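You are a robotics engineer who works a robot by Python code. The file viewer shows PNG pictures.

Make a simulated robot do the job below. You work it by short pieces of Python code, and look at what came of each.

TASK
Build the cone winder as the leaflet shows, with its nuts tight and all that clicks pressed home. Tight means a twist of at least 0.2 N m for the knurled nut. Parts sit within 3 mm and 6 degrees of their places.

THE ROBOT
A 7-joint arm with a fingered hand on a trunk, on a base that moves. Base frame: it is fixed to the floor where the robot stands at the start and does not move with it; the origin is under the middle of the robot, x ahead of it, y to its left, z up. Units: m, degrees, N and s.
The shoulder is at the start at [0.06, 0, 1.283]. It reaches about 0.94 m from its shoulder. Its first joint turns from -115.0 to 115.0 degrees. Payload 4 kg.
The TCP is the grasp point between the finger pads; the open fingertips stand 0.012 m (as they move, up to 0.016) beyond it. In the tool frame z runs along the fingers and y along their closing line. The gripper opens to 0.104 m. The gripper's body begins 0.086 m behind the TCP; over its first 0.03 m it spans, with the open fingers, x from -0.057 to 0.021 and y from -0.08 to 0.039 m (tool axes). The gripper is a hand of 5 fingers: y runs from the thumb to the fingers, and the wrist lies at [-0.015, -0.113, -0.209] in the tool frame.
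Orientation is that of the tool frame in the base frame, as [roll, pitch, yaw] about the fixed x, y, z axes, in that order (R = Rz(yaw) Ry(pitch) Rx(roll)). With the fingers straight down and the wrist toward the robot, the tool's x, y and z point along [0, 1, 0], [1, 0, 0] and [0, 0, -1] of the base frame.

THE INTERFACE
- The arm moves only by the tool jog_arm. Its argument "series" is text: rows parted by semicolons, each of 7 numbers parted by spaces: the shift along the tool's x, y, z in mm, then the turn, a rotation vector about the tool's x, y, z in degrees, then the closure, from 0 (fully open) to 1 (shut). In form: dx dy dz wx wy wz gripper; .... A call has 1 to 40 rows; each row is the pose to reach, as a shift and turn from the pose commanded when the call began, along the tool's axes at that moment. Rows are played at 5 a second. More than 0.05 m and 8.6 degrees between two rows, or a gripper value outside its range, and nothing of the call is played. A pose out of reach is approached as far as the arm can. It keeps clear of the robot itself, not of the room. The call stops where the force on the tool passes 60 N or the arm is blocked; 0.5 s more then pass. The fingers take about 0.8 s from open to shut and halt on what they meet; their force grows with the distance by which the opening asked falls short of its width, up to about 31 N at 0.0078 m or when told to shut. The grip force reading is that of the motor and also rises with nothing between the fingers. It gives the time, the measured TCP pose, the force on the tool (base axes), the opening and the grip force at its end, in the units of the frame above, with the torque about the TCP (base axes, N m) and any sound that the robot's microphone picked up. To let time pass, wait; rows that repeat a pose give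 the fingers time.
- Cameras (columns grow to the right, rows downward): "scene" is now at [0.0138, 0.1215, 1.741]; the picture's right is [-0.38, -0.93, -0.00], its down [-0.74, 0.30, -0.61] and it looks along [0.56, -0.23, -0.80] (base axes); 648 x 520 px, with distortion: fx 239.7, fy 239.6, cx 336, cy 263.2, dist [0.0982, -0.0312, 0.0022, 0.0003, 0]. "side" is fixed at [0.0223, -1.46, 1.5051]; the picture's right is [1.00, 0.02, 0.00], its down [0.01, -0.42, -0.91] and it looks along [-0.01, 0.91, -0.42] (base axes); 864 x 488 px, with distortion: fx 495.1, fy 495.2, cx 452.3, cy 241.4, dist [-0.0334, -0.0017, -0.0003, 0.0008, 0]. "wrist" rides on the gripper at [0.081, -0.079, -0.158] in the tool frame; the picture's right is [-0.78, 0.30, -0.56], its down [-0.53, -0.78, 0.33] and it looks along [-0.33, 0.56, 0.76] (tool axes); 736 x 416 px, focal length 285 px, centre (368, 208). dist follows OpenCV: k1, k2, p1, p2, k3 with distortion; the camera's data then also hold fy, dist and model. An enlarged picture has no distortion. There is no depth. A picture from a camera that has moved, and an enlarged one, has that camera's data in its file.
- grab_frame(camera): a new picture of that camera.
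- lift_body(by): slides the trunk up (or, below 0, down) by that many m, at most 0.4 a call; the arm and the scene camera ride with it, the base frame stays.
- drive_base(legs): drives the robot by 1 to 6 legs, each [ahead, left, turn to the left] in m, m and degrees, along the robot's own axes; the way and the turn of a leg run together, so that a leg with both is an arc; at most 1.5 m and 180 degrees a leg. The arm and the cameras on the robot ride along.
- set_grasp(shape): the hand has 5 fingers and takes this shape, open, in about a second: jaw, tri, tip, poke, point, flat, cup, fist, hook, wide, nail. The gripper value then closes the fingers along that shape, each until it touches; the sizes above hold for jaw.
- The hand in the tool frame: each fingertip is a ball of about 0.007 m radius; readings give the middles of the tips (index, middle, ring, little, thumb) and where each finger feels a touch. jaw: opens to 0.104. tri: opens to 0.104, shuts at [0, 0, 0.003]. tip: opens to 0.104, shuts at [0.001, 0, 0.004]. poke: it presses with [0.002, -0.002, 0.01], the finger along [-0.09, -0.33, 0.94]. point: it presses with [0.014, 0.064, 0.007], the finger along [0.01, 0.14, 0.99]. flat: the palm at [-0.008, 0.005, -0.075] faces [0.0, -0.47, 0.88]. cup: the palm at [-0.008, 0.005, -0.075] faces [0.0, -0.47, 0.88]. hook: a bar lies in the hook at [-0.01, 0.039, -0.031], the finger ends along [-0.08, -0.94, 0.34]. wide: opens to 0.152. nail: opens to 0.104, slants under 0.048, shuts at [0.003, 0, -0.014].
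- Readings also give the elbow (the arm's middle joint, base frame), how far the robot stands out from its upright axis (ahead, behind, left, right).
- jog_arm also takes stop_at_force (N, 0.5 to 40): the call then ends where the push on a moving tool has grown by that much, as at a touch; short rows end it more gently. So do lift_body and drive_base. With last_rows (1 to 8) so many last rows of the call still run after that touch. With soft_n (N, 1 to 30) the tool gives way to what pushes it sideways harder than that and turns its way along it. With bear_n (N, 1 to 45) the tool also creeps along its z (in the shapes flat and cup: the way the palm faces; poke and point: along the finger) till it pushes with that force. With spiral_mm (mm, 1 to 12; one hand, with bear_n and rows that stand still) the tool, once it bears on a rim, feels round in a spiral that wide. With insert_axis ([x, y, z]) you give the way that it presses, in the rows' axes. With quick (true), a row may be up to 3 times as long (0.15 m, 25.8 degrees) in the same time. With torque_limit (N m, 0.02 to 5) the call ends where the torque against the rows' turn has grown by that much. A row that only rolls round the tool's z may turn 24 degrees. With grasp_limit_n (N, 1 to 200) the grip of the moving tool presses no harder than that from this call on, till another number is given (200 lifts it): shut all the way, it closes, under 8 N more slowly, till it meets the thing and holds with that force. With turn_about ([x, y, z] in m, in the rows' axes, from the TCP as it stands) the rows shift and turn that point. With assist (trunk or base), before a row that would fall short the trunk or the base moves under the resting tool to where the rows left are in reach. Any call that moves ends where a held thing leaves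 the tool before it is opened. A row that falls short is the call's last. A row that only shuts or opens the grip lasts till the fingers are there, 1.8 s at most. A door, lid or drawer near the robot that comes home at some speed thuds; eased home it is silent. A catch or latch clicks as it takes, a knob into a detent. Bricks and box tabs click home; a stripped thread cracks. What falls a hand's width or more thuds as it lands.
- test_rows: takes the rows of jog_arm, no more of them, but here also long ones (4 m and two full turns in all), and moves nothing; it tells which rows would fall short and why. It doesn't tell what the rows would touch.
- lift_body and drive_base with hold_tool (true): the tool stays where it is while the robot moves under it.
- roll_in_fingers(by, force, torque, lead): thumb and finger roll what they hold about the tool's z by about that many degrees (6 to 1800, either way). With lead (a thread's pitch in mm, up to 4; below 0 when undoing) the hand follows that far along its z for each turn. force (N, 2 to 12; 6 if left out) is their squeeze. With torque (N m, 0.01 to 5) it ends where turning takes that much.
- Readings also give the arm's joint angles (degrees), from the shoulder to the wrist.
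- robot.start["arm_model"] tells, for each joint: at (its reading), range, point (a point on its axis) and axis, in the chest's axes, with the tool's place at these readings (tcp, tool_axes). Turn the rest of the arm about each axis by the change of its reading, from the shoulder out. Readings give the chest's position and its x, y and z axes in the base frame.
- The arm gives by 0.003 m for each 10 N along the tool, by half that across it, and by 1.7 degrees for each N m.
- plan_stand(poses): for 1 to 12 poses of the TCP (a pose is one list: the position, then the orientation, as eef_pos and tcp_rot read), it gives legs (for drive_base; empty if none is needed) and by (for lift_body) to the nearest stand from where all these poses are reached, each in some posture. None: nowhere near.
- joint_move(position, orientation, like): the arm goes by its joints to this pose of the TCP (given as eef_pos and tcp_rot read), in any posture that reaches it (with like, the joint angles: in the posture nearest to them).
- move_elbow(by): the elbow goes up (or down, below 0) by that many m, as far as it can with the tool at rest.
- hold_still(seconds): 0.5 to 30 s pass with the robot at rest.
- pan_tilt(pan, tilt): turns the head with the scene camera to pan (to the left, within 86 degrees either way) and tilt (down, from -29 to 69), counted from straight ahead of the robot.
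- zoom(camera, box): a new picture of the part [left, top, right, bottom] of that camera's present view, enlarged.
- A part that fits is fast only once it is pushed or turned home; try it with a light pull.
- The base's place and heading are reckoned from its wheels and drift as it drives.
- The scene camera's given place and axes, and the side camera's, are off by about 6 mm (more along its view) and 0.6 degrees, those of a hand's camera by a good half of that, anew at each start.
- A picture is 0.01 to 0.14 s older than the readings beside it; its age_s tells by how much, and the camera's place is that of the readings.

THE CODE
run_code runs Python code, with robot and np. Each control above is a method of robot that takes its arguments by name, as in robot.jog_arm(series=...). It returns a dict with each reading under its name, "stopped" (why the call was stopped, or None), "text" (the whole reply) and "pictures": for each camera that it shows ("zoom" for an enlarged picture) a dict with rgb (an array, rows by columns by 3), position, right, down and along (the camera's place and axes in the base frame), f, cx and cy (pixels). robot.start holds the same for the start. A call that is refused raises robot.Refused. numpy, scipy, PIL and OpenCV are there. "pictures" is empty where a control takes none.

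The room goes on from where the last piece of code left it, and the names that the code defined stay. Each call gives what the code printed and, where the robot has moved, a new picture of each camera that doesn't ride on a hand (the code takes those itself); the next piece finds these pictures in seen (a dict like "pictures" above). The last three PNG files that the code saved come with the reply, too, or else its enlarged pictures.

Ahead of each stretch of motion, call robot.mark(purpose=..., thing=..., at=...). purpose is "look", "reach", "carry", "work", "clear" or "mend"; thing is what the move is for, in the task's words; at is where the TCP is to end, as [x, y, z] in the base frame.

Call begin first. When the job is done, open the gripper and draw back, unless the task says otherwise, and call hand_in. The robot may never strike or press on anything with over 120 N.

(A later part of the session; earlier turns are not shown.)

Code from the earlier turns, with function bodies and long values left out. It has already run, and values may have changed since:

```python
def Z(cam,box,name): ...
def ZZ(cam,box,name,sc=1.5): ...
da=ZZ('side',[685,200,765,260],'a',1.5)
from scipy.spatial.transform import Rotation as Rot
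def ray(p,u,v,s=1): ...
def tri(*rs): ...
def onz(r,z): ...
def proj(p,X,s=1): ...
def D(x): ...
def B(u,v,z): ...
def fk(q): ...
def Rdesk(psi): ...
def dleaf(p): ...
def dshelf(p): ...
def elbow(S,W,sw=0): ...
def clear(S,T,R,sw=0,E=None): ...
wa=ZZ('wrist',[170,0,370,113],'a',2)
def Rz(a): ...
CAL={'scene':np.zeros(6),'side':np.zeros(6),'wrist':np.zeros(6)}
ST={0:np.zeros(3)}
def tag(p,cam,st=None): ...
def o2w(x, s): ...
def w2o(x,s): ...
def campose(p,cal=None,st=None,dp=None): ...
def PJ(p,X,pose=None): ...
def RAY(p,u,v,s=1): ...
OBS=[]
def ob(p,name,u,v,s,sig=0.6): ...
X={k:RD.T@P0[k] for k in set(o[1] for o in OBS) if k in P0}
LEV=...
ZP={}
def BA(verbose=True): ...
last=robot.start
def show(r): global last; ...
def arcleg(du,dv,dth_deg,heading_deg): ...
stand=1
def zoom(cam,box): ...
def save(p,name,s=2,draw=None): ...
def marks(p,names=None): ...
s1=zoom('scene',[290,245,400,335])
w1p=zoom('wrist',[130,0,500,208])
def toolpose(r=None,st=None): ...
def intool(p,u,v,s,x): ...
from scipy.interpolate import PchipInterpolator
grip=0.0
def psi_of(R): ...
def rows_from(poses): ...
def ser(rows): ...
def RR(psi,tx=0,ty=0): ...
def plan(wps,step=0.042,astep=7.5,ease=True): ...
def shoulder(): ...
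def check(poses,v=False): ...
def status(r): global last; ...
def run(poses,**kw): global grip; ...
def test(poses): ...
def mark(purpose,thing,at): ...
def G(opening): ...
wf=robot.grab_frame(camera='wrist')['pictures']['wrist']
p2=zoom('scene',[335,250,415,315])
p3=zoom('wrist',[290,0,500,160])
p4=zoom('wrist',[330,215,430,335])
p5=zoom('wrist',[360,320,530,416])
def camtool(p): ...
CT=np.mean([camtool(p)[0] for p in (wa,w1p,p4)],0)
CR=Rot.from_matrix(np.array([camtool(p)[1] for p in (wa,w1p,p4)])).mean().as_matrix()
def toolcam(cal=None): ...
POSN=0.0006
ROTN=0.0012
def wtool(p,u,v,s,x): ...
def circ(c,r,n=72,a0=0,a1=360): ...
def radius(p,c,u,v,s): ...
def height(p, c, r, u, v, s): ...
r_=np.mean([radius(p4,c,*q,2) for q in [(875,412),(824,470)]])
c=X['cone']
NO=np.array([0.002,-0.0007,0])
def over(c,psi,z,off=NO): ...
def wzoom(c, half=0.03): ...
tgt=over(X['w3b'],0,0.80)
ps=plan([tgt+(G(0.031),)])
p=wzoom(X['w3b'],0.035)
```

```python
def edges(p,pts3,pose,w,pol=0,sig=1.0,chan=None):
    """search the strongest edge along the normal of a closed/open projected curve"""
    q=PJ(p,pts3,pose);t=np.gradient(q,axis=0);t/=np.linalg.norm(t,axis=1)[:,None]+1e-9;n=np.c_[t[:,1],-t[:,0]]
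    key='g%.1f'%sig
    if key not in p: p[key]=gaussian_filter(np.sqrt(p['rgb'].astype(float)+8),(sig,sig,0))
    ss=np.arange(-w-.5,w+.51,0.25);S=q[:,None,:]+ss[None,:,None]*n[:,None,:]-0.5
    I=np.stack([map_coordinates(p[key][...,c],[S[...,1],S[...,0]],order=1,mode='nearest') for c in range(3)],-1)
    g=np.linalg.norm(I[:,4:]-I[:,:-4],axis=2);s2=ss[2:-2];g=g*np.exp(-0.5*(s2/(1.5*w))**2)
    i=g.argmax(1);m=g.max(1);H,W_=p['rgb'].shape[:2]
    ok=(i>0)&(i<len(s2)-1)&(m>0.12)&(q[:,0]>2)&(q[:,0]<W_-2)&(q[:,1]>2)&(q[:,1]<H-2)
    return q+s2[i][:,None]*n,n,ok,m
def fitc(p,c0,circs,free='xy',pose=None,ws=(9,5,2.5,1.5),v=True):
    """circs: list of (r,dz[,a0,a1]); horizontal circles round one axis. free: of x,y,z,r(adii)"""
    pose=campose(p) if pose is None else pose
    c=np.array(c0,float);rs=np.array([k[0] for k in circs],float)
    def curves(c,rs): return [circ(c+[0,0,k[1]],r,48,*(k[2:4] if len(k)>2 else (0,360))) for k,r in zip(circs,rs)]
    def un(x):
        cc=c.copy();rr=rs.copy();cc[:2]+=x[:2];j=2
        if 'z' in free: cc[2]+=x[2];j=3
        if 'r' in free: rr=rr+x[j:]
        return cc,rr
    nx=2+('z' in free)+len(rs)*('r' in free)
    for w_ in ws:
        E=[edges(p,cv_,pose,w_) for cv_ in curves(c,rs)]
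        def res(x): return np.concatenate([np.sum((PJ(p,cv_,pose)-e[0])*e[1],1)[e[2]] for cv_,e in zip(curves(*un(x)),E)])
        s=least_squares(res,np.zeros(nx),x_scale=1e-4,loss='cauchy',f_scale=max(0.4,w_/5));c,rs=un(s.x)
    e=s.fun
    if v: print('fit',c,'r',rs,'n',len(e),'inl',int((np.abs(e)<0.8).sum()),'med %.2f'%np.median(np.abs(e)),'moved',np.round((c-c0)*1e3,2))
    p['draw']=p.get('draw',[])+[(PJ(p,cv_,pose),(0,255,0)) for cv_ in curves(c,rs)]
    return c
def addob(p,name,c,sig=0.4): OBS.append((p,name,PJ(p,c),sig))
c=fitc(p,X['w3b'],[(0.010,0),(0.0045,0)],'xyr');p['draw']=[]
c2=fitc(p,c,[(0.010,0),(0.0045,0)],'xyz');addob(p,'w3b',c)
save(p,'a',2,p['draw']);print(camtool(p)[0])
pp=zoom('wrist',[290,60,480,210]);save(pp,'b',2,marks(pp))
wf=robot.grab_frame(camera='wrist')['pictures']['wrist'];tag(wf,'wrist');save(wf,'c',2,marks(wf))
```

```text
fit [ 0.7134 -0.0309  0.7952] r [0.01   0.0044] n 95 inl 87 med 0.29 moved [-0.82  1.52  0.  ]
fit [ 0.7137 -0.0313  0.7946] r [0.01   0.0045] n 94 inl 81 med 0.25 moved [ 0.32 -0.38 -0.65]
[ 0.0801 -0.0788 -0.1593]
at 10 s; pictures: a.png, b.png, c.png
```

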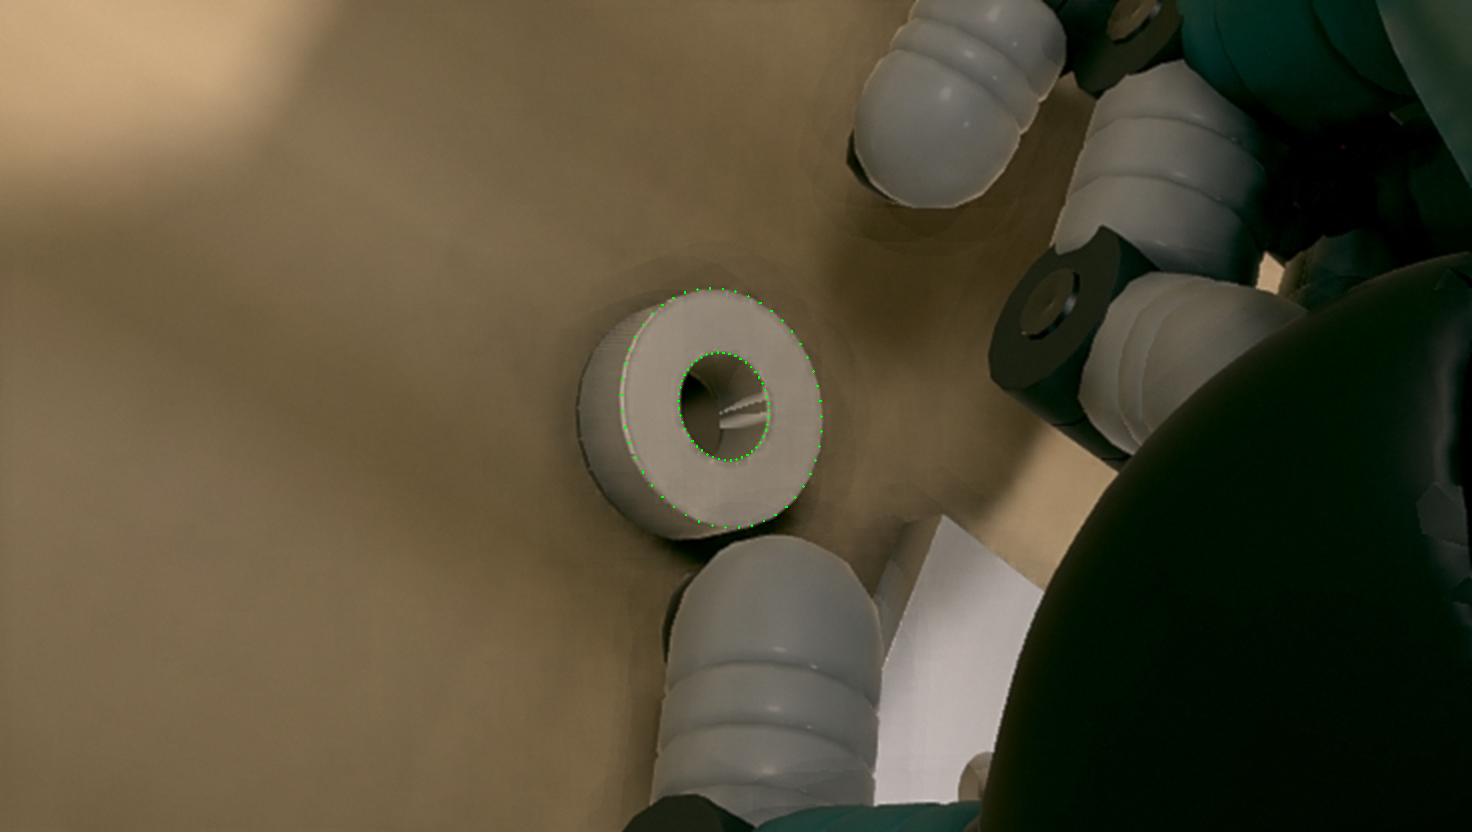

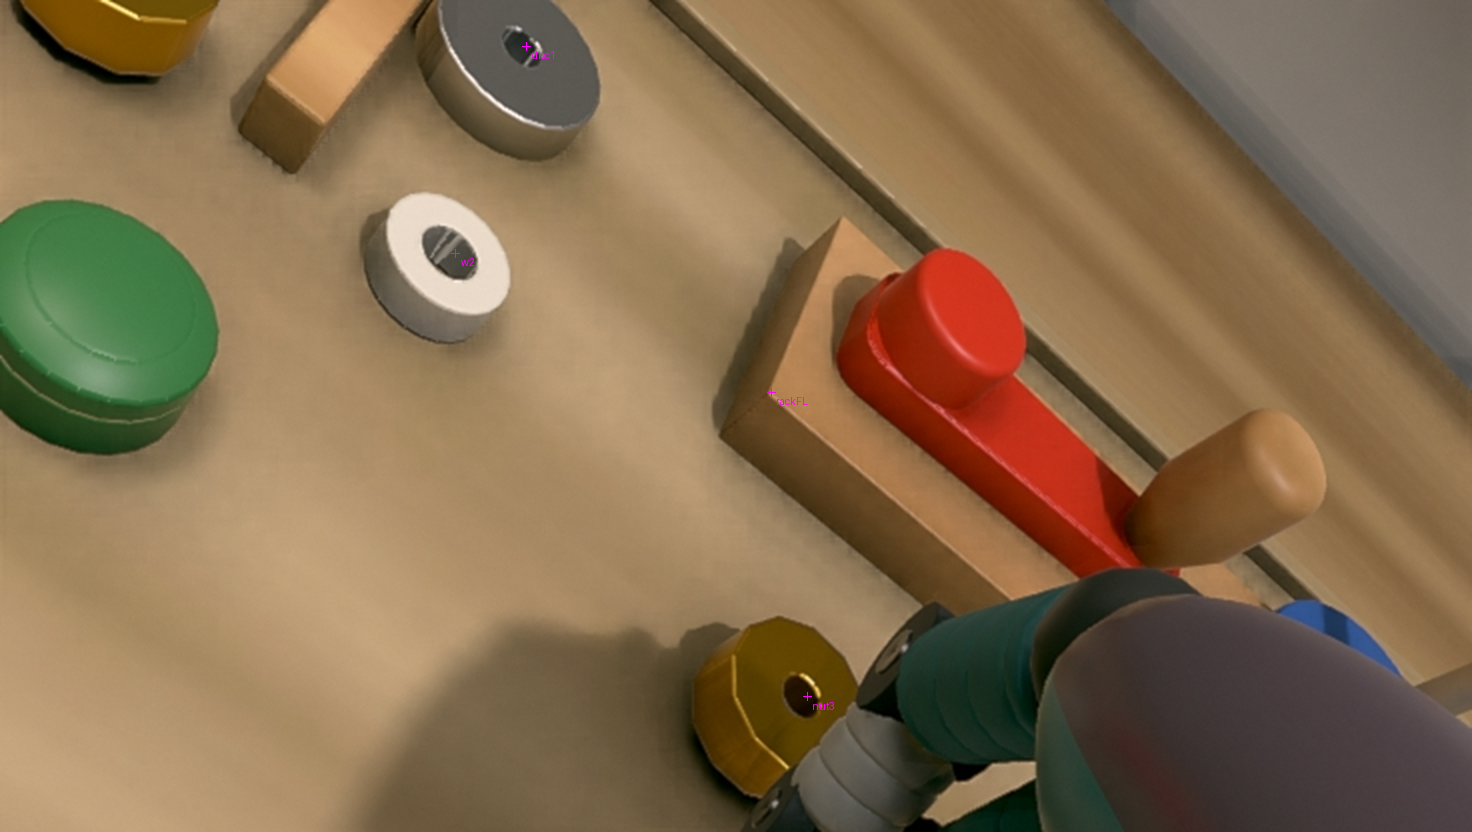

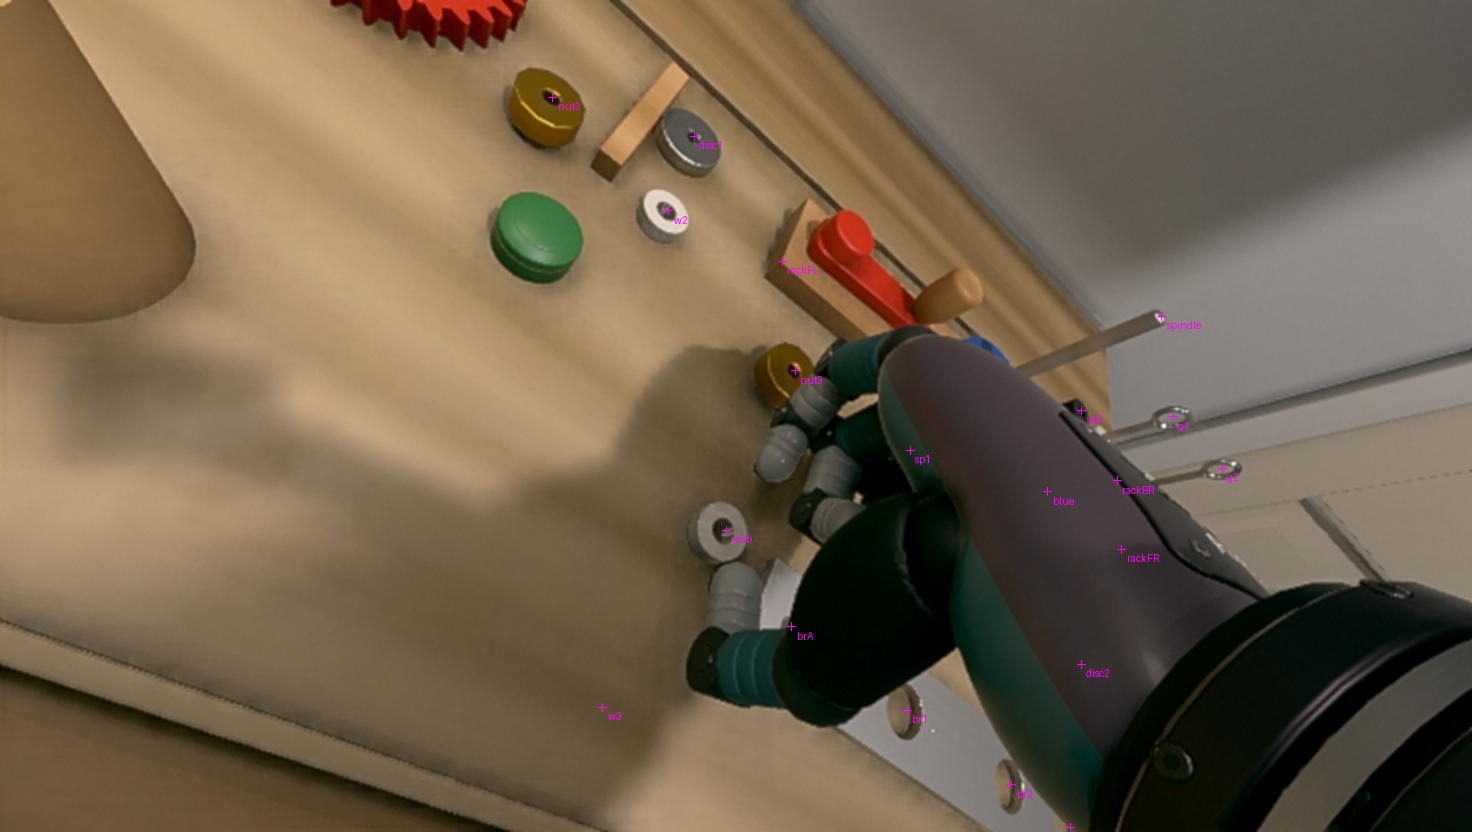

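```python
for k,uv in {'disc1':(522,46),'w2':(450,252),'nut3':(802,695),'rackFL':(769,394)}.items(): ob(pp,k,*uv,2,0.8)
for k,uv in {'nut2':(550,98),'g1':(1171,418),'g2':(1221,469),'spindle':(1159,318)}.items(): ob(wf,k,*uv,2,0.6)
BA()
CT=np.mean([camtool(q)[0] for q in (wa,w1p,p4,p)],0)
for tip,uv in ((last['fingertips'][0],(935,127)),(last['fingertips'][4],(777,640))):
    print('tip pred',PJ(p,np.array(tip),toolcam())*2,uv)
def eff(p):
    # tool pose implied by this wrist picture's camera pose
    o,Rc=campose(p);ot,Rt=toolcam();R=Rc@Rt.T;return o-R@ot,R
def tl(p,c): T,R=eff(p);return R.T@(np.array(c)-T)
c=fitc(p,X['w3b'],[(0.010,0),(0.0044,0)],'xy');print(tl(p,c),eff(p)[0],toolpose()[0],X['w3b'])
```

```text
rms 0.37867571670050476 bad []
scene [ 1.26 -1.99  2.31] [-0.265  0.353  0.216] sd [2.6  2.63 3.11] [0.1   0.139 0.131]
side [ 3.56 -0.2  -3.53] [0.145 0.189 0.129] sd [3.32 2.86 3.63] [0.067 0.148 0.102]
wrist [-3.42 -3.74 -0.38] [-0.486 -0.147 -0.496] sd [1.72 1.27 2.27] [0.119 0.085 0.134]
stand 1 [ 0.0012 -0.0007 -0.0071]
dp mm 0.29 deg 0.052
tip pred [927.2423 108.892 ] (935, 127)
tip pred [765.299  641.2956] (777, 640)
fit [ 0.7143 -0.031   0.7945] r [0.01   0.0044] n 95 inl 87 med 0.26 moved [-0.28  0.34  0.  ]
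[ 0.0019 -0.0017  0.0045] [ 0.716  -0.0329  0.7989] [ 0.7166 -0.0329  0.7993] [ 0.7146 -0.0313  0.7945]
at 10 s; pictures: none, as the robot has not moved
```

```python
CT=CT+np.array([0.00105,0.00034,0.00022])
def jog(rows,**kw):
    global grip
    r=robot.jog_arm(series=ser(rows),**kw);grip=rows[-1][6];status(r);return r
NO=np.array([0.0022,-0.0008,0])
d=(tl(p,c)-NO)*1000;print(d)
mark('reach','white washer',(c[0],c[1],0.782))
jog([[d[0],d[1],7,0,0,0,grip],[d[0],d[1],14,0,0,0,grip]])
jog([[0,0,0,0,0,0,grip]]*4,bear_n=3)
```

```text
[ 0.7964 -0.58    4.6809]
t10.5 stop=None TCP [ 0.7162 -0.0332  0.7869] psi -0.2 tilt [-0.1 -0.1] F [-0.2  0.   1.2] tq [-0.01, -0.03, 0.0] open 0.0309 gf 0.0
   q [58.7, 83.8, 17.3, 82.0, 111.2, 15.3, -169.0] elbow [ 0.467 -0.03   1.32 ] chest z 1.2818 L 0.529 leaf 0.413 shelf 0.244 cam 0.357 tips [0.0025, 0.0227, -0.0135] [0.002, -0.0244, -0.0144]
    {"joints allow a turn about the tool's z of": [30.0, 0.0]}
t11.6 stop=None TCP [ 0.7164 -0.0346  0.7823] psi -0.2 tilt [-0.1 -0.1] F [0.1 0.3 0.5] tq [-0.01, -0.03, -0.02] open 0.0309 gf 0.0
   q [58.5, 84.5, 17.1, 81.3, 111.2, 15.4, -169.0] elbow [ 0.468 -0.03   1.316] chest z 1.2819 L 0.533 leaf 0.414 shelf 0.244 cam 0.358 tips [0.0025, 0.0227, -0.0135] [0.002, -0.0244, -0.0144]
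    {'mean force': [0.09, 0.06, -0.05], 'touch': [[0.0059, 0.0191, -0.0054], None, None, None, None], "joints allow a turn about the tool's z of": [30.0, 0.0]}
at 12 s; pictures: scene, side
```

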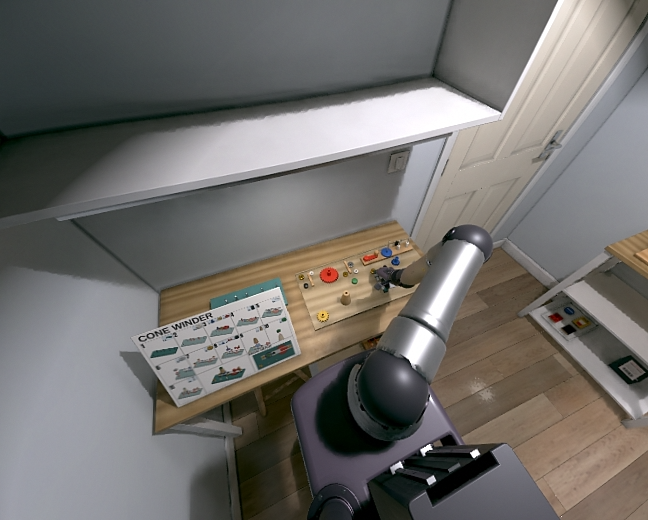

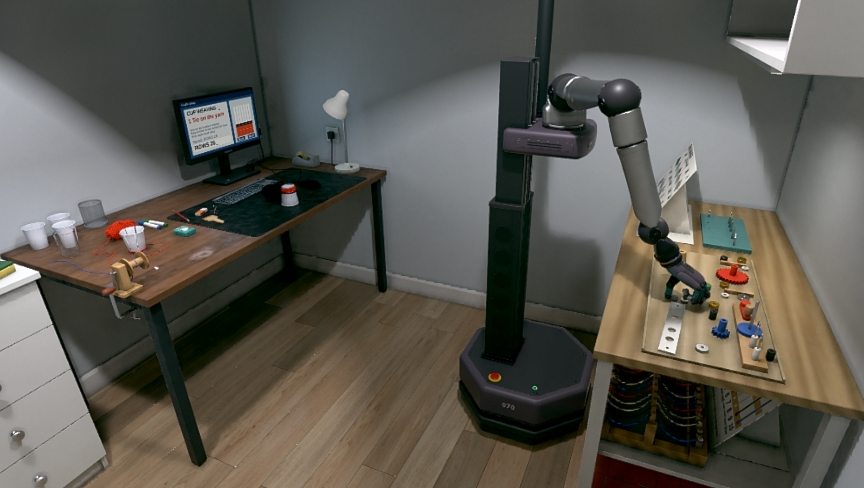

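```python
p=wzoom(X['w3b'],0.03);c=fitc(p,X['w3b'],[(0.010,0),(0.0044,0)],'xy');print(tl(p,c),eff(p)[0]);save(p,'b',1,p['draw'])
jog([[0,0,0,0,0,0,1]]*2,bear_n=3,grasp_limit_n=6)
p=wzoom(X['w3b'],0.03);c=fitc(p,X['w3b'],[(0.010,0),(0.0044,0)],'xy');print(tl(p,c),eff(p)[0]);save(p,'a',2,p['draw'])
```

```text
fit [ 0.7143 -0.0302  0.7945] r [0.01   0.0044] n 92 inl 80 med 0.47 moved [-0.29  1.1   0.  ]
[ 0.0025 -0.0009 -0.0134] [ 0.7152 -0.0327  0.781 ]
t13.5 stop=None TCP [ 0.7147 -0.0341  0.7806] psi -0.3 tilt [-0.2 -0. ] F [-0.6 -1.   3. ] tq [0.01, -0.07, 0.0] open 0.0143 gf 6.1
   q [58.4, 84.7, 17.1, 81.1, 111.2, 15.5, -168.9] elbow [ 0.471 -0.026  1.315] chest z 1.2819 L 0.533 leaf 0.414 shelf 0.243 cam 0.358 tips [0.0036, 0.0136, -0.0142] [0.0031, -0.0162, -0.0146]
    {'mean force': [-0.87, 0.11, 3.91], 'touch': [[0.0047, 0.0113, -0.0111], None, None, None, [0.0019, -0.0106, -0.0119]], "joints allow a turn about the tool's z of": [30.0, 0.0]}
fit [ 0.7154 -0.0301  0.7945] r [0.01   0.0044] n 83 inl 64 med 0.54 moved [0.8  1.16 0.  ]
[ 0.0033 -0.0006 -0.0138] [ 0.716  -0.0335  0.7807]
at 14 s; pictures: scene, side, b.png, a.png
```

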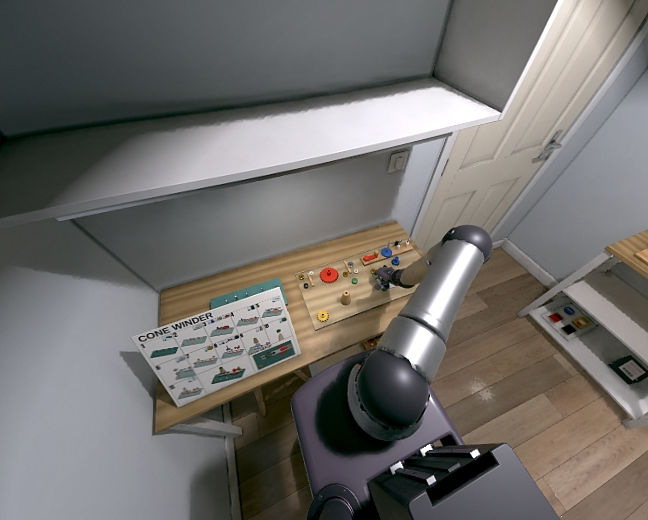

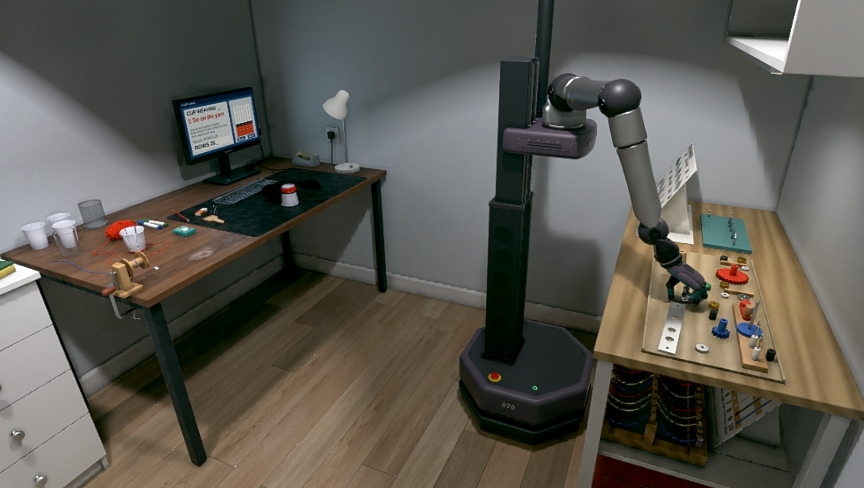

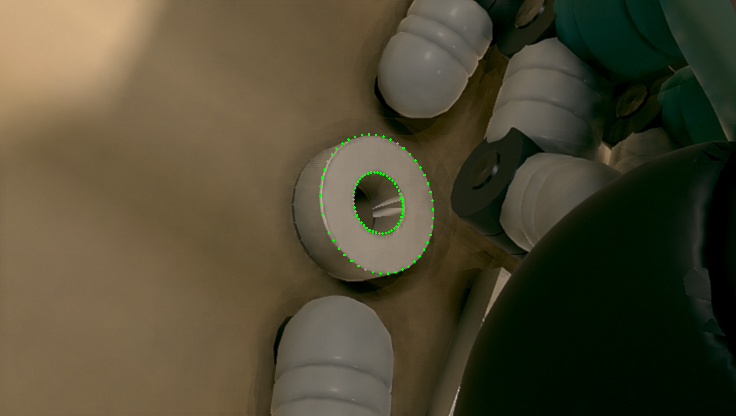

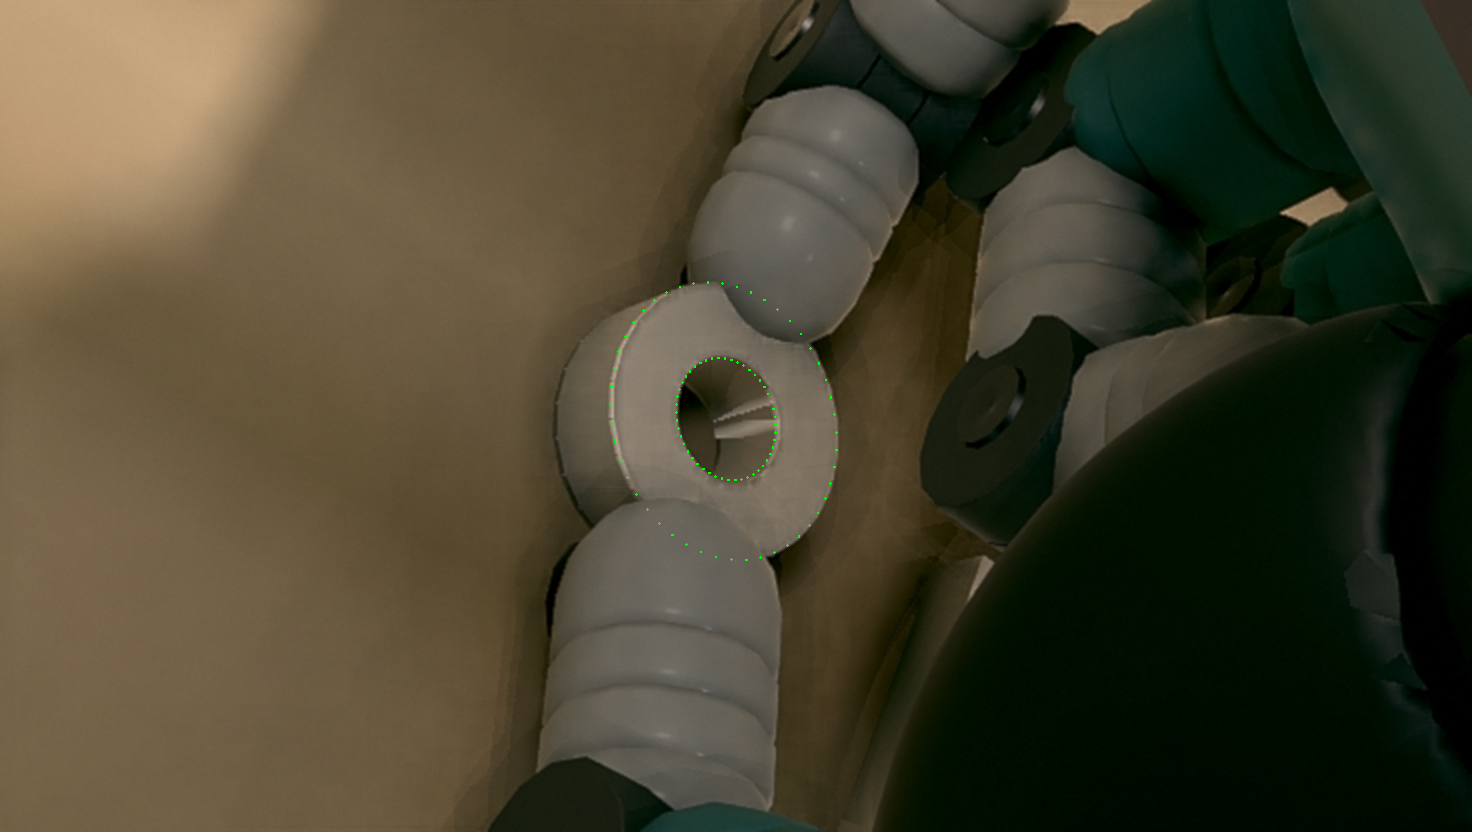

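```python
held=tl(p,c)
pb=zoom('scene',[205,268,295,320]);
for nm,uv,z in [('tsT',(461,123),0.8245),('sLT',(722,154),0.839),('aBT',(731,214),0.8335),('aYT',(742,263),0.8335),('aRT',(762,345),0.8335)]:
    X[nm]=onz(RAY(da,*uv,1.5),z)
for nm,uv in {'ts':(444,204),'h1':(436,271),'h2':(444,344),'sL':(690,281),'aB':(700,328),'aY':(712,379),'aR':(730,463),'cFL':(346,167),'cBL':(868,234)}.items(): X[nm]=onz(RAY(da,*uv,1.5),X['baseBR'][2])
for k in ['ts','tsT','h1','h2','sL','sLT','aB','aBT','aY','aYT','aR','aRT','studRb','studR','cFL','cBL','baseBR','baseFR']: print(k,X[k])
save(pb,'a',2,marks(pb))
pd_=zoom('side',[695,200,755,254]);save(pd_,'b',1.5,marks(pd_))
```

```text
ts [0.8077 0.6676 0.7938]
tsT [0.8061 0.6587 0.8245]
h1 [0.8025 0.6049 0.7938]
h2 [0.8018 0.5423 0.7938]
sL [0.8749 0.6263 0.7938]
sLT [0.8734 0.6177 0.839 ]
aB [0.8745 0.5859 0.7938]
aBT [0.8739 0.5796 0.8335]
aY [0.8744 0.5438 0.7938]
aYT [0.8734 0.5377 0.8335]
aR [0.8737 0.4778 0.7938]
aRT [0.8729 0.4712 0.8335]
studRb [0.8739 0.4134 0.7948]
studR [0.8727 0.4107 0.8385]
cFL [0.7799 0.6909 0.7938]
cBL [0.9302 0.691  0.7938]
baseBR [0.9273 0.3903 0.7938]
baseFR [0.7774 0.3903 0.7948]
at 14 s; pictures: a.png, b.png
```

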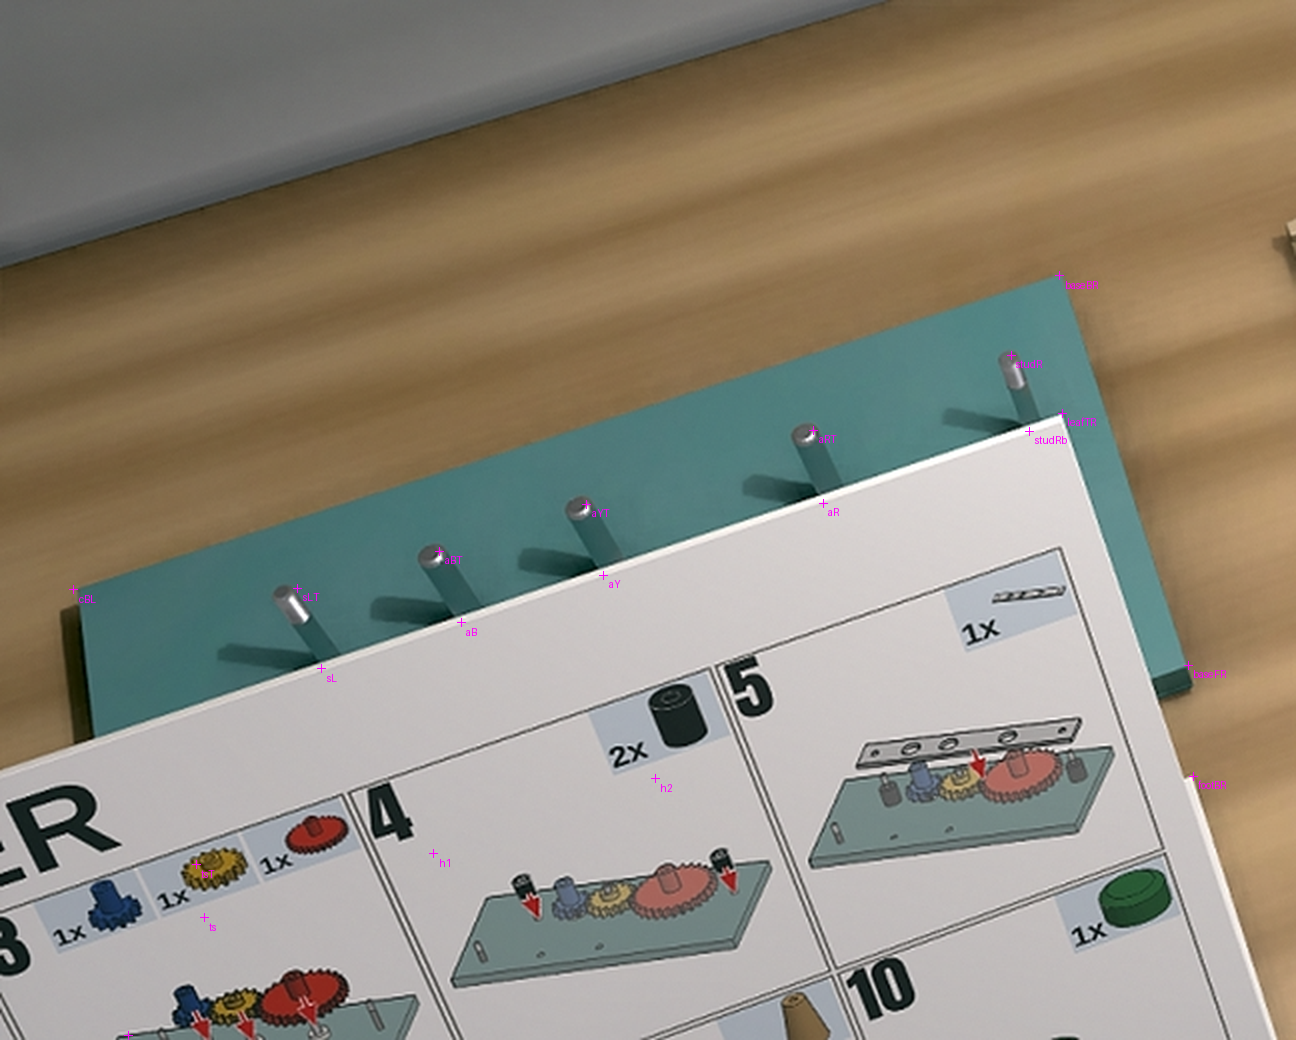

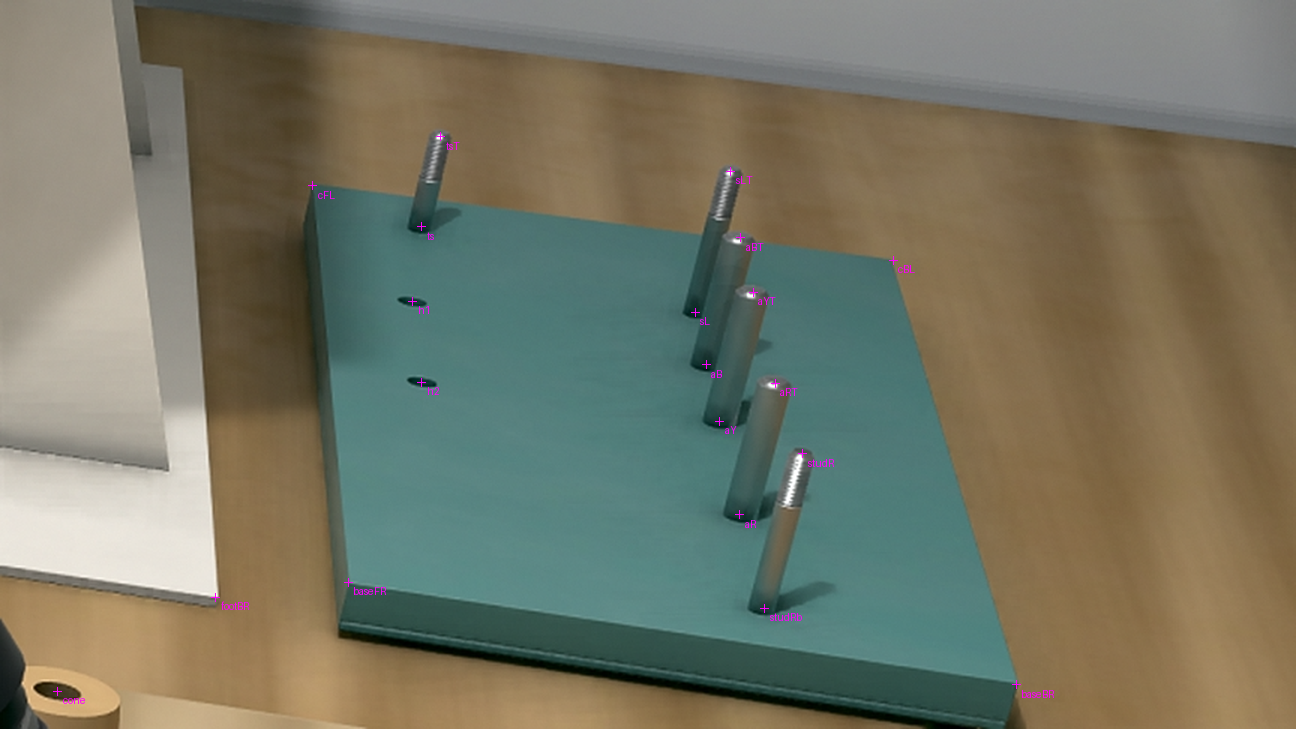

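```python
OBS[:]=[o for o in OBS if o[1] not in('studR','studRb')]
X['sRT']=X.pop('studR');X['sR']=X.pop('studRb')
for k,uv in {'sLT':(283,592),'aBT':(432,554),'aYT':(579,506),'aRT':(805,433),'sRT':(1008,357),'cBL':(78,590),'baseBR':(1059,275),'leafTR':(1063,414),'baseFR':(1186,667)}.items(): ob(pb,k,*uv,2,1.0)
for k,uv in {'tsT':(440,134),'sLT':(730,169),'aBT':(738,236),'aYT':(752,289),'aRT':(775,380),'sRT':(803,451),'ts':(421,228),'sL':(696,313),'aB':(707,365),'aY':(720,422),'aR':(740,515),'sR':(764,609),'h1':(412,301),'h2':(422,382),'cFL':(313,185),'cBL':(894,261),'baseBR':(1016,685),'baseFR':(348,584)}.items(): ob(pd_,k,*uv,1.5,1.0)
LEV+=[['ts','sL','aB','aY','aR','sR','h1','h2','cFL','cBL','baseBR','baseFR'],['aBT','aYT','aRT'],['sLT','sRT']]
VERT=[(k,k+'T') for k in ('ts','sL','aB','aY','aR','sR')]
import inspect
def BA(verbose=True):
    names=sorted(set(o[1] for o in OBS));ix={n:i for i,n in enumerate(names)}
    cams=['scene','side','wrist'];sts=[s for s in ST if s!=0]
    keys={};kf=lambda p:(p['cam'],)+tuple(p['position'])+tuple(p['along'])
    for o in OBS:
        if o[0]['cam']!='side': keys.setdefault(kf(o[0]),len(keys))
    grp={}
    for o in OBS: grp.setdefault(id(o[0]),[]).append(o)
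    gs=[(g[0][0],[ix[o[1]] for o in g],np.array([o[2] for o in g]),np.array([o[3] for o in g])[:,None],[o[1] for o in g]) for g in grp.values()]
    n0=18+3*len(sts);n1=n0+6*len(keys)
    x0=np.r_[np.concatenate([CAL[c] for c in cams]),np.concatenate([ST[s] for s in sts]+[np.zeros(0)]),np.zeros(6*len(keys)),np.concatenate([X[n] for n in names])]
    pri=np.r_[np.tile([.005,.005,.008,.008,.008,.008],2),[.003,.003,.004,.005,.005,.005],np.tile([.03,.03,.03],len(sts)),np.tile([POSN]*3+[ROTN]*3,len(keys))]
    def un(x):
        return {c:x[6*i:6*i+6] for i,c in enumerate(cams)},{0:np.zeros(3),**{s:x[18+3*i:21+3*i] for i,s in enumerate(sts)}},x[n0:n1].reshape(-1,6),x[n1:].reshape(-1,3)
    cache={}
    def res(x,split=False):
        cal,st,dp,XX=un(x);r=[];lab=[]
        for p,ii,uv,sg,nm in gs:
            d=dp[keys[kf(p)]] if p['cam']!='side' else np.zeros(6)
            ck=(kf(p),cal[p['cam']].tobytes(),st[p['st']].tobytes(),d.tobytes())
            if ck not in cache: cache[ck]=campose(p,cal,st,d)
            r.append(((PJ(p,XX[ii],cache[ck])-uv)/sg).ravel());lab+=[(p['cam'],n) for n in nm]
        if split: return lab,np.concatenate(r).reshape(-1,2)
        r.append(x[:n1]/pri)
        for L in LEV:
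            L=[n for n in L if n in ix]
            if len(L)>1: z=XX[[ix[n] for n in L],2];r.append((z-z.mean())/0.00015)
        for a,b in VERT:
            if a in ix and b in ix: r.append((XX[ix[a],:2]-XX[ix[b],:2])/0.0001)
        for n,(z,sg) in ZP.items():
            if n in ix: r.append([(XX[ix[n],2]-z)/sg])
        return np.concatenate(r)
    s=least_squares(res,x0,x_scale=0.001,loss='soft_l1',f_scale=2.5,max_nfev=15)
    cal,st,dp,XX=un(s.x);old=toolcam()
    CAL.update(cal);ST.update(st)
    for n in names: X[n]=XX[ix[n]].copy()
    global CT
    # keep the fingertips where they are seen: same ray and range to the pinch point
    pin=np.array([0.002,0,-0.014]);dcam=old[1].T@(pin-old[0]);new=toolcam();CT=CT+(pin-new[1]@dcam)-new[0]
    if verbose:
        lab,e=res(s.x,True);print('rms %.2f'%np.sqrt((e**2).mean()),'bad',[(l,np.round(v,1)) for l,v in zip(lab,e) if np.abs(v).max()>2.5])
        print('wrist',np.round(cal['wrist'][:3]*1e3,2),np.round(np.degrees(cal['wrist'][3:]),3),'stand',st[stand],'dp mm',np.round(np.abs(dp[:,:3]).max()*1e3,2),'deg',np.round(np.degrees(np.abs(dp[:,3:]).max()),3))
BA()
for k in ['ts','tsT','h1','h2','sL','sLT','aB','aBT','aY','aYT','aR','aRT','sR','sRT','cFL','cBL','baseBR','baseFR','leafTR','leafTL','w3b']: print(k,X[k])
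```

```text
rms 0.45 bad []
wrist [-3.36 -3.69 -0.33] [-0.486 -0.153 -0.505] stand [ 0.0007 -0.0007 -0.0071] dp mm 0.29 deg 0.053
ts [0.8062 0.6639 0.7945]
tsT [0.8062 0.6639 0.8233]
h1 [0.8014 0.6025 0.7945]
h2 [0.8011 0.5402 0.7945]
sL [0.8737 0.622  0.7945]
sLT [0.8736 0.622  0.8381]
aB [0.8733 0.5819 0.7945]
aBT [0.8733 0.5819 0.8331]
aY [0.8732 0.5401 0.7945]
aYT [0.8732 0.5401 0.8331]
aR [0.8727 0.4741 0.7945]
aRT [0.8727 0.4741 0.8331]
sR [0.8728 0.4122 0.7945]
sRT [0.8727 0.4122 0.8381]
cFL [0.7792 0.6888 0.7945]
cBL [0.9294 0.6893 0.7944]
baseBR [0.9267 0.3897 0.7944]
baseFR [0.7771 0.3905 0.7944]
leafTR [0.7096 0.3986 1.0429]
leafTL [0.7083 0.8197 1.0429]
w3b [ 0.7142 -0.0314  0.7944]
at 14 s; pictures: none, as the robot has not moved
```

```python
LB=np.array([0.559,0.781]);LT=np.array([0.710,1.044])
def dleaf(p):
    p=np.atleast_2d(p);q=p[:,[0,2]];e=LT-LB
    s=np.clip((q-LB)@e/(e@e),0,1);d2=np.sum((q-LB-s[:,None]*e)**2,1)
    dv=np.maximum(0,np.maximum(0.397-p[:,1],p[:,1]-0.821))
    return np.sqrt(d2+dv**2)
CAM=np.array([0.088,-0.088,-0.168])  # middle of the camera's body
def plan(wps,step=0.042,astep=7.5,ease=True,start=None,g0=None):
    """wps: (u,v,z,psi,grip[,tx,ty]) ; smooth path from the present pose"""
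    T,R=toolpose() if start is None else start;p0=psi_of(R)
    w0=np.degrees(Rot.from_matrix(Rdesk(p0).T@R).as_rotvec())
    p0=p0+360*np.round((wps[0][3]-p0)/360)
    A=np.array([[*T,p0,grip if g0 is None else g0,w0[0],w0[1]]]+[list(w)+[0,0][:7-len(w)] for w in wps],float)
    def cost(d): return np.maximum(np.linalg.norm(d[:,:3],axis=1)/step,np.linalg.norm(d[:,[3,5,6]],axis=1)/astep)+1e-6
    s=np.r_[0,np.cumsum(cost(np.diff(A,axis=0))**0.75)]
    F=PchipInterpolator(s,A)(np.linspace(0,s[-1],600))
    c=np.r_[0,np.cumsum(cost(np.diff(F,axis=0)))];Lc=c[-1]
    if ease and Lc>2.2:
        n=int(np.ceil(Lc+1.3));wt=np.ones(n);wt[0]=0.55;wt[-1]=0.35;wt[-2]=min(wt[-2],0.8)
    else:
        n=max(1,int(np.ceil(Lc)));wt=np.ones(n)
    cs=np.cumsum(wt)/wt.sum()*Lc
    G_=np.stack([np.interp(cs,c,F[:,j]) for j in range(7)],1)
    return [(g[:3],RR(g[3],g[5],g[6]),float(np.clip(g[4],0,1))) for g in G_]
def liftplan(dzs,wps,g=None,**kw):
    T,R=toolpose();g=grip if g is None else g
    pre=[(T+[0,0,dz],R,g) for dz in dzs]
    return pre+plan(wps,start=pre[-1][:2],g0=g,**kw)
tgt=over(X['aR'],65,0.833+0.012-0.006,held)
ps=liftplan([0.008,0.018],[(0.74,0.0,0.85,10,1),(0.83,0.17,0.88,45,1),(0.872,0.36,0.872,65,1),(tgt[0],tgt[1]-0.02,0.858,65,1),tgt+(1,)]);check(ps,True);test(ps)
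```

```text
rows 18 Lmax 0.610  forearm-leaflet 0.074  shelf 0.074  cam 0.051
[ 0.7142 -0.0342  0.7886] 0 [0.5284 0.4058 0.1808 0.3439]
[ 0.7142 -0.0342  0.7986] 0 [0.5231 0.4058 0.179  0.3444]
[ 0.7212 -0.0262  0.818 ] 3 [0.5167 0.4007 0.1734 0.3417]
[ 0.7369 -0.0045  0.8472] 9 [0.5094 0.3841 0.1612 0.3317]
[0.7554 0.0235 0.8593] 16 [0.5118 0.3624 0.1473 0.3166]
[0.7744 0.0543 0.8674] 23 [0.5173 0.3384 0.1329 0.2991]
[0.7933 0.0877 0.8735] 30 [0.5249 0.3126 0.1186 0.2795]
[0.8113 0.1234 0.8778] 37 [0.5341 0.2855 0.1053 0.2577]
[0.8268 0.1605 0.8799] 44 [0.543  0.258  0.0942 0.2336]
[0.8389 0.1988 0.8797] 49 [0.551  0.2305 0.0856 0.2072]
[0.8497 0.2376 0.8787] 55 [0.5606 0.2052 0.0794 0.1809]
[0.8592 0.2766 0.8771] 59 [0.5709 0.1827 0.0755 0.1541]
[0.8668 0.3161 0.8749] 63 [0.5802 0.1631 0.0739 0.1258]
[0.8717 0.3559 0.8723] 65 [0.5862 0.144  0.0741 0.0949]
[0.8741 0.3959 0.8689] 65 [0.5896 0.1249 0.0757 0.0646]
[0.8757 0.4357 0.8629] 65 [0.5958 0.1019 0.0804 0.0506]
[0.876  0.4645 0.8501] 65 [0.6042 0.0831 0.0889 0.0555]
[0.876  0.4732 0.839 ] 65 [0.6097 0.0743 0.0952 0.061 ]
test: every row is in reach
fingertips at the last pose, as now bent (base frame): [[0.995, 0.127, 0.85], [0.99, 0.106, 0.893], [1.001, 0.093, 0.9], [1.008, 0.083, 0.905], [0.974, 0.106, 0.852]]
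at 14 s; pictures: scene, side
```

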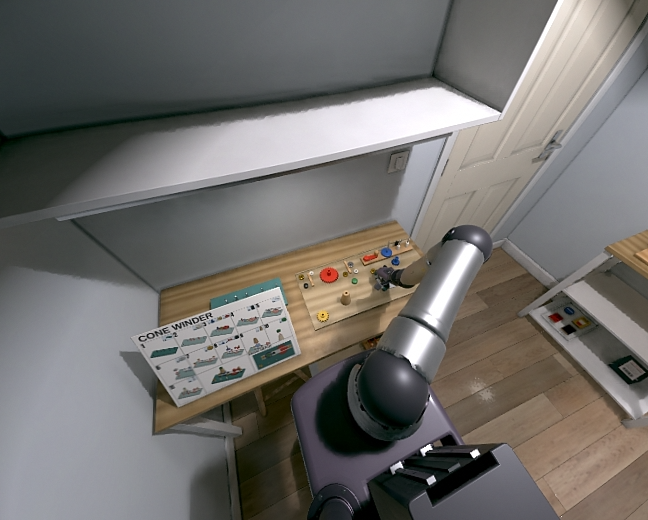

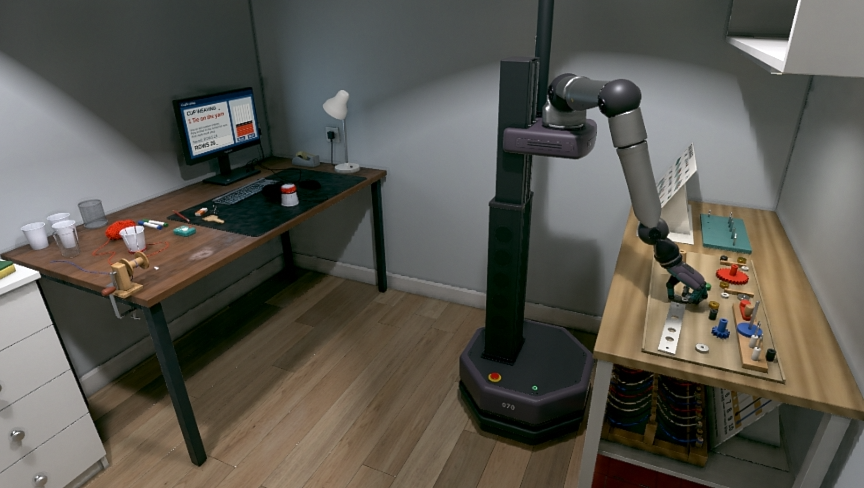

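```python
mark('carry','white washer',tgt);run(ps)
def tw(p,x): T,R=eff(p);return T+R@np.array(x)
T,R=toolpose()
p=wzoom(T+R@(held+[0,0,0.02]),0.035);c=fitc(p,tw(p,held),[(0.010,0),(0.0044,0)],'xy');print(tl(p,c),eff(p)[0]);save(p,'a',2,p['draw']+marks(p))
pp=zoom('wrist',[220,10,480,250]);save(pp,'b',2,marks(pp))
pq=zoom('side',[700,195,760,254]);save(pq,'c',1.5,marks(pq)+[(PJ(pq,circ(c,0.01)),(0,255,0))])
```

```text
t18.3 stop=None TCP [0.8751 0.4752 0.8369] psi 65.1 tilt [0.2 0.2] F [0.4 0.3 0.6] tq [0.01, -0.03, 0.0] open 0.0132 gf 6.3
   q [-5.9, 83.4, 7.6, 59.2, 55.7, 29.1, -107.3] elbow [0.629 0.307 1.323] chest z 1.2828 L 0.611 leaf 0.074 shelf 0.096 cam 0.062 tips [0.0026, 0.0133, -0.014] [0.0031, -0.0162, -0.0146]
    {'touch': [[0.003, 0.0093, -0.0133], None, None, None, [0.0015, -0.0098, -0.0128]], "joints allow a turn about the tool's z of": [150.0, -50.0]}
fit [0.8718 0.4757 0.8497] r [0.01   0.0044] n 77 inl 67 med 0.29 moved [ 0.12 -0.37  0.  ]
[ 0.0031 -0.0009 -0.0138] [0.8748 0.4752 0.8359]
at 18 s; pictures: scene, side, a.png, b.png, c.png
```

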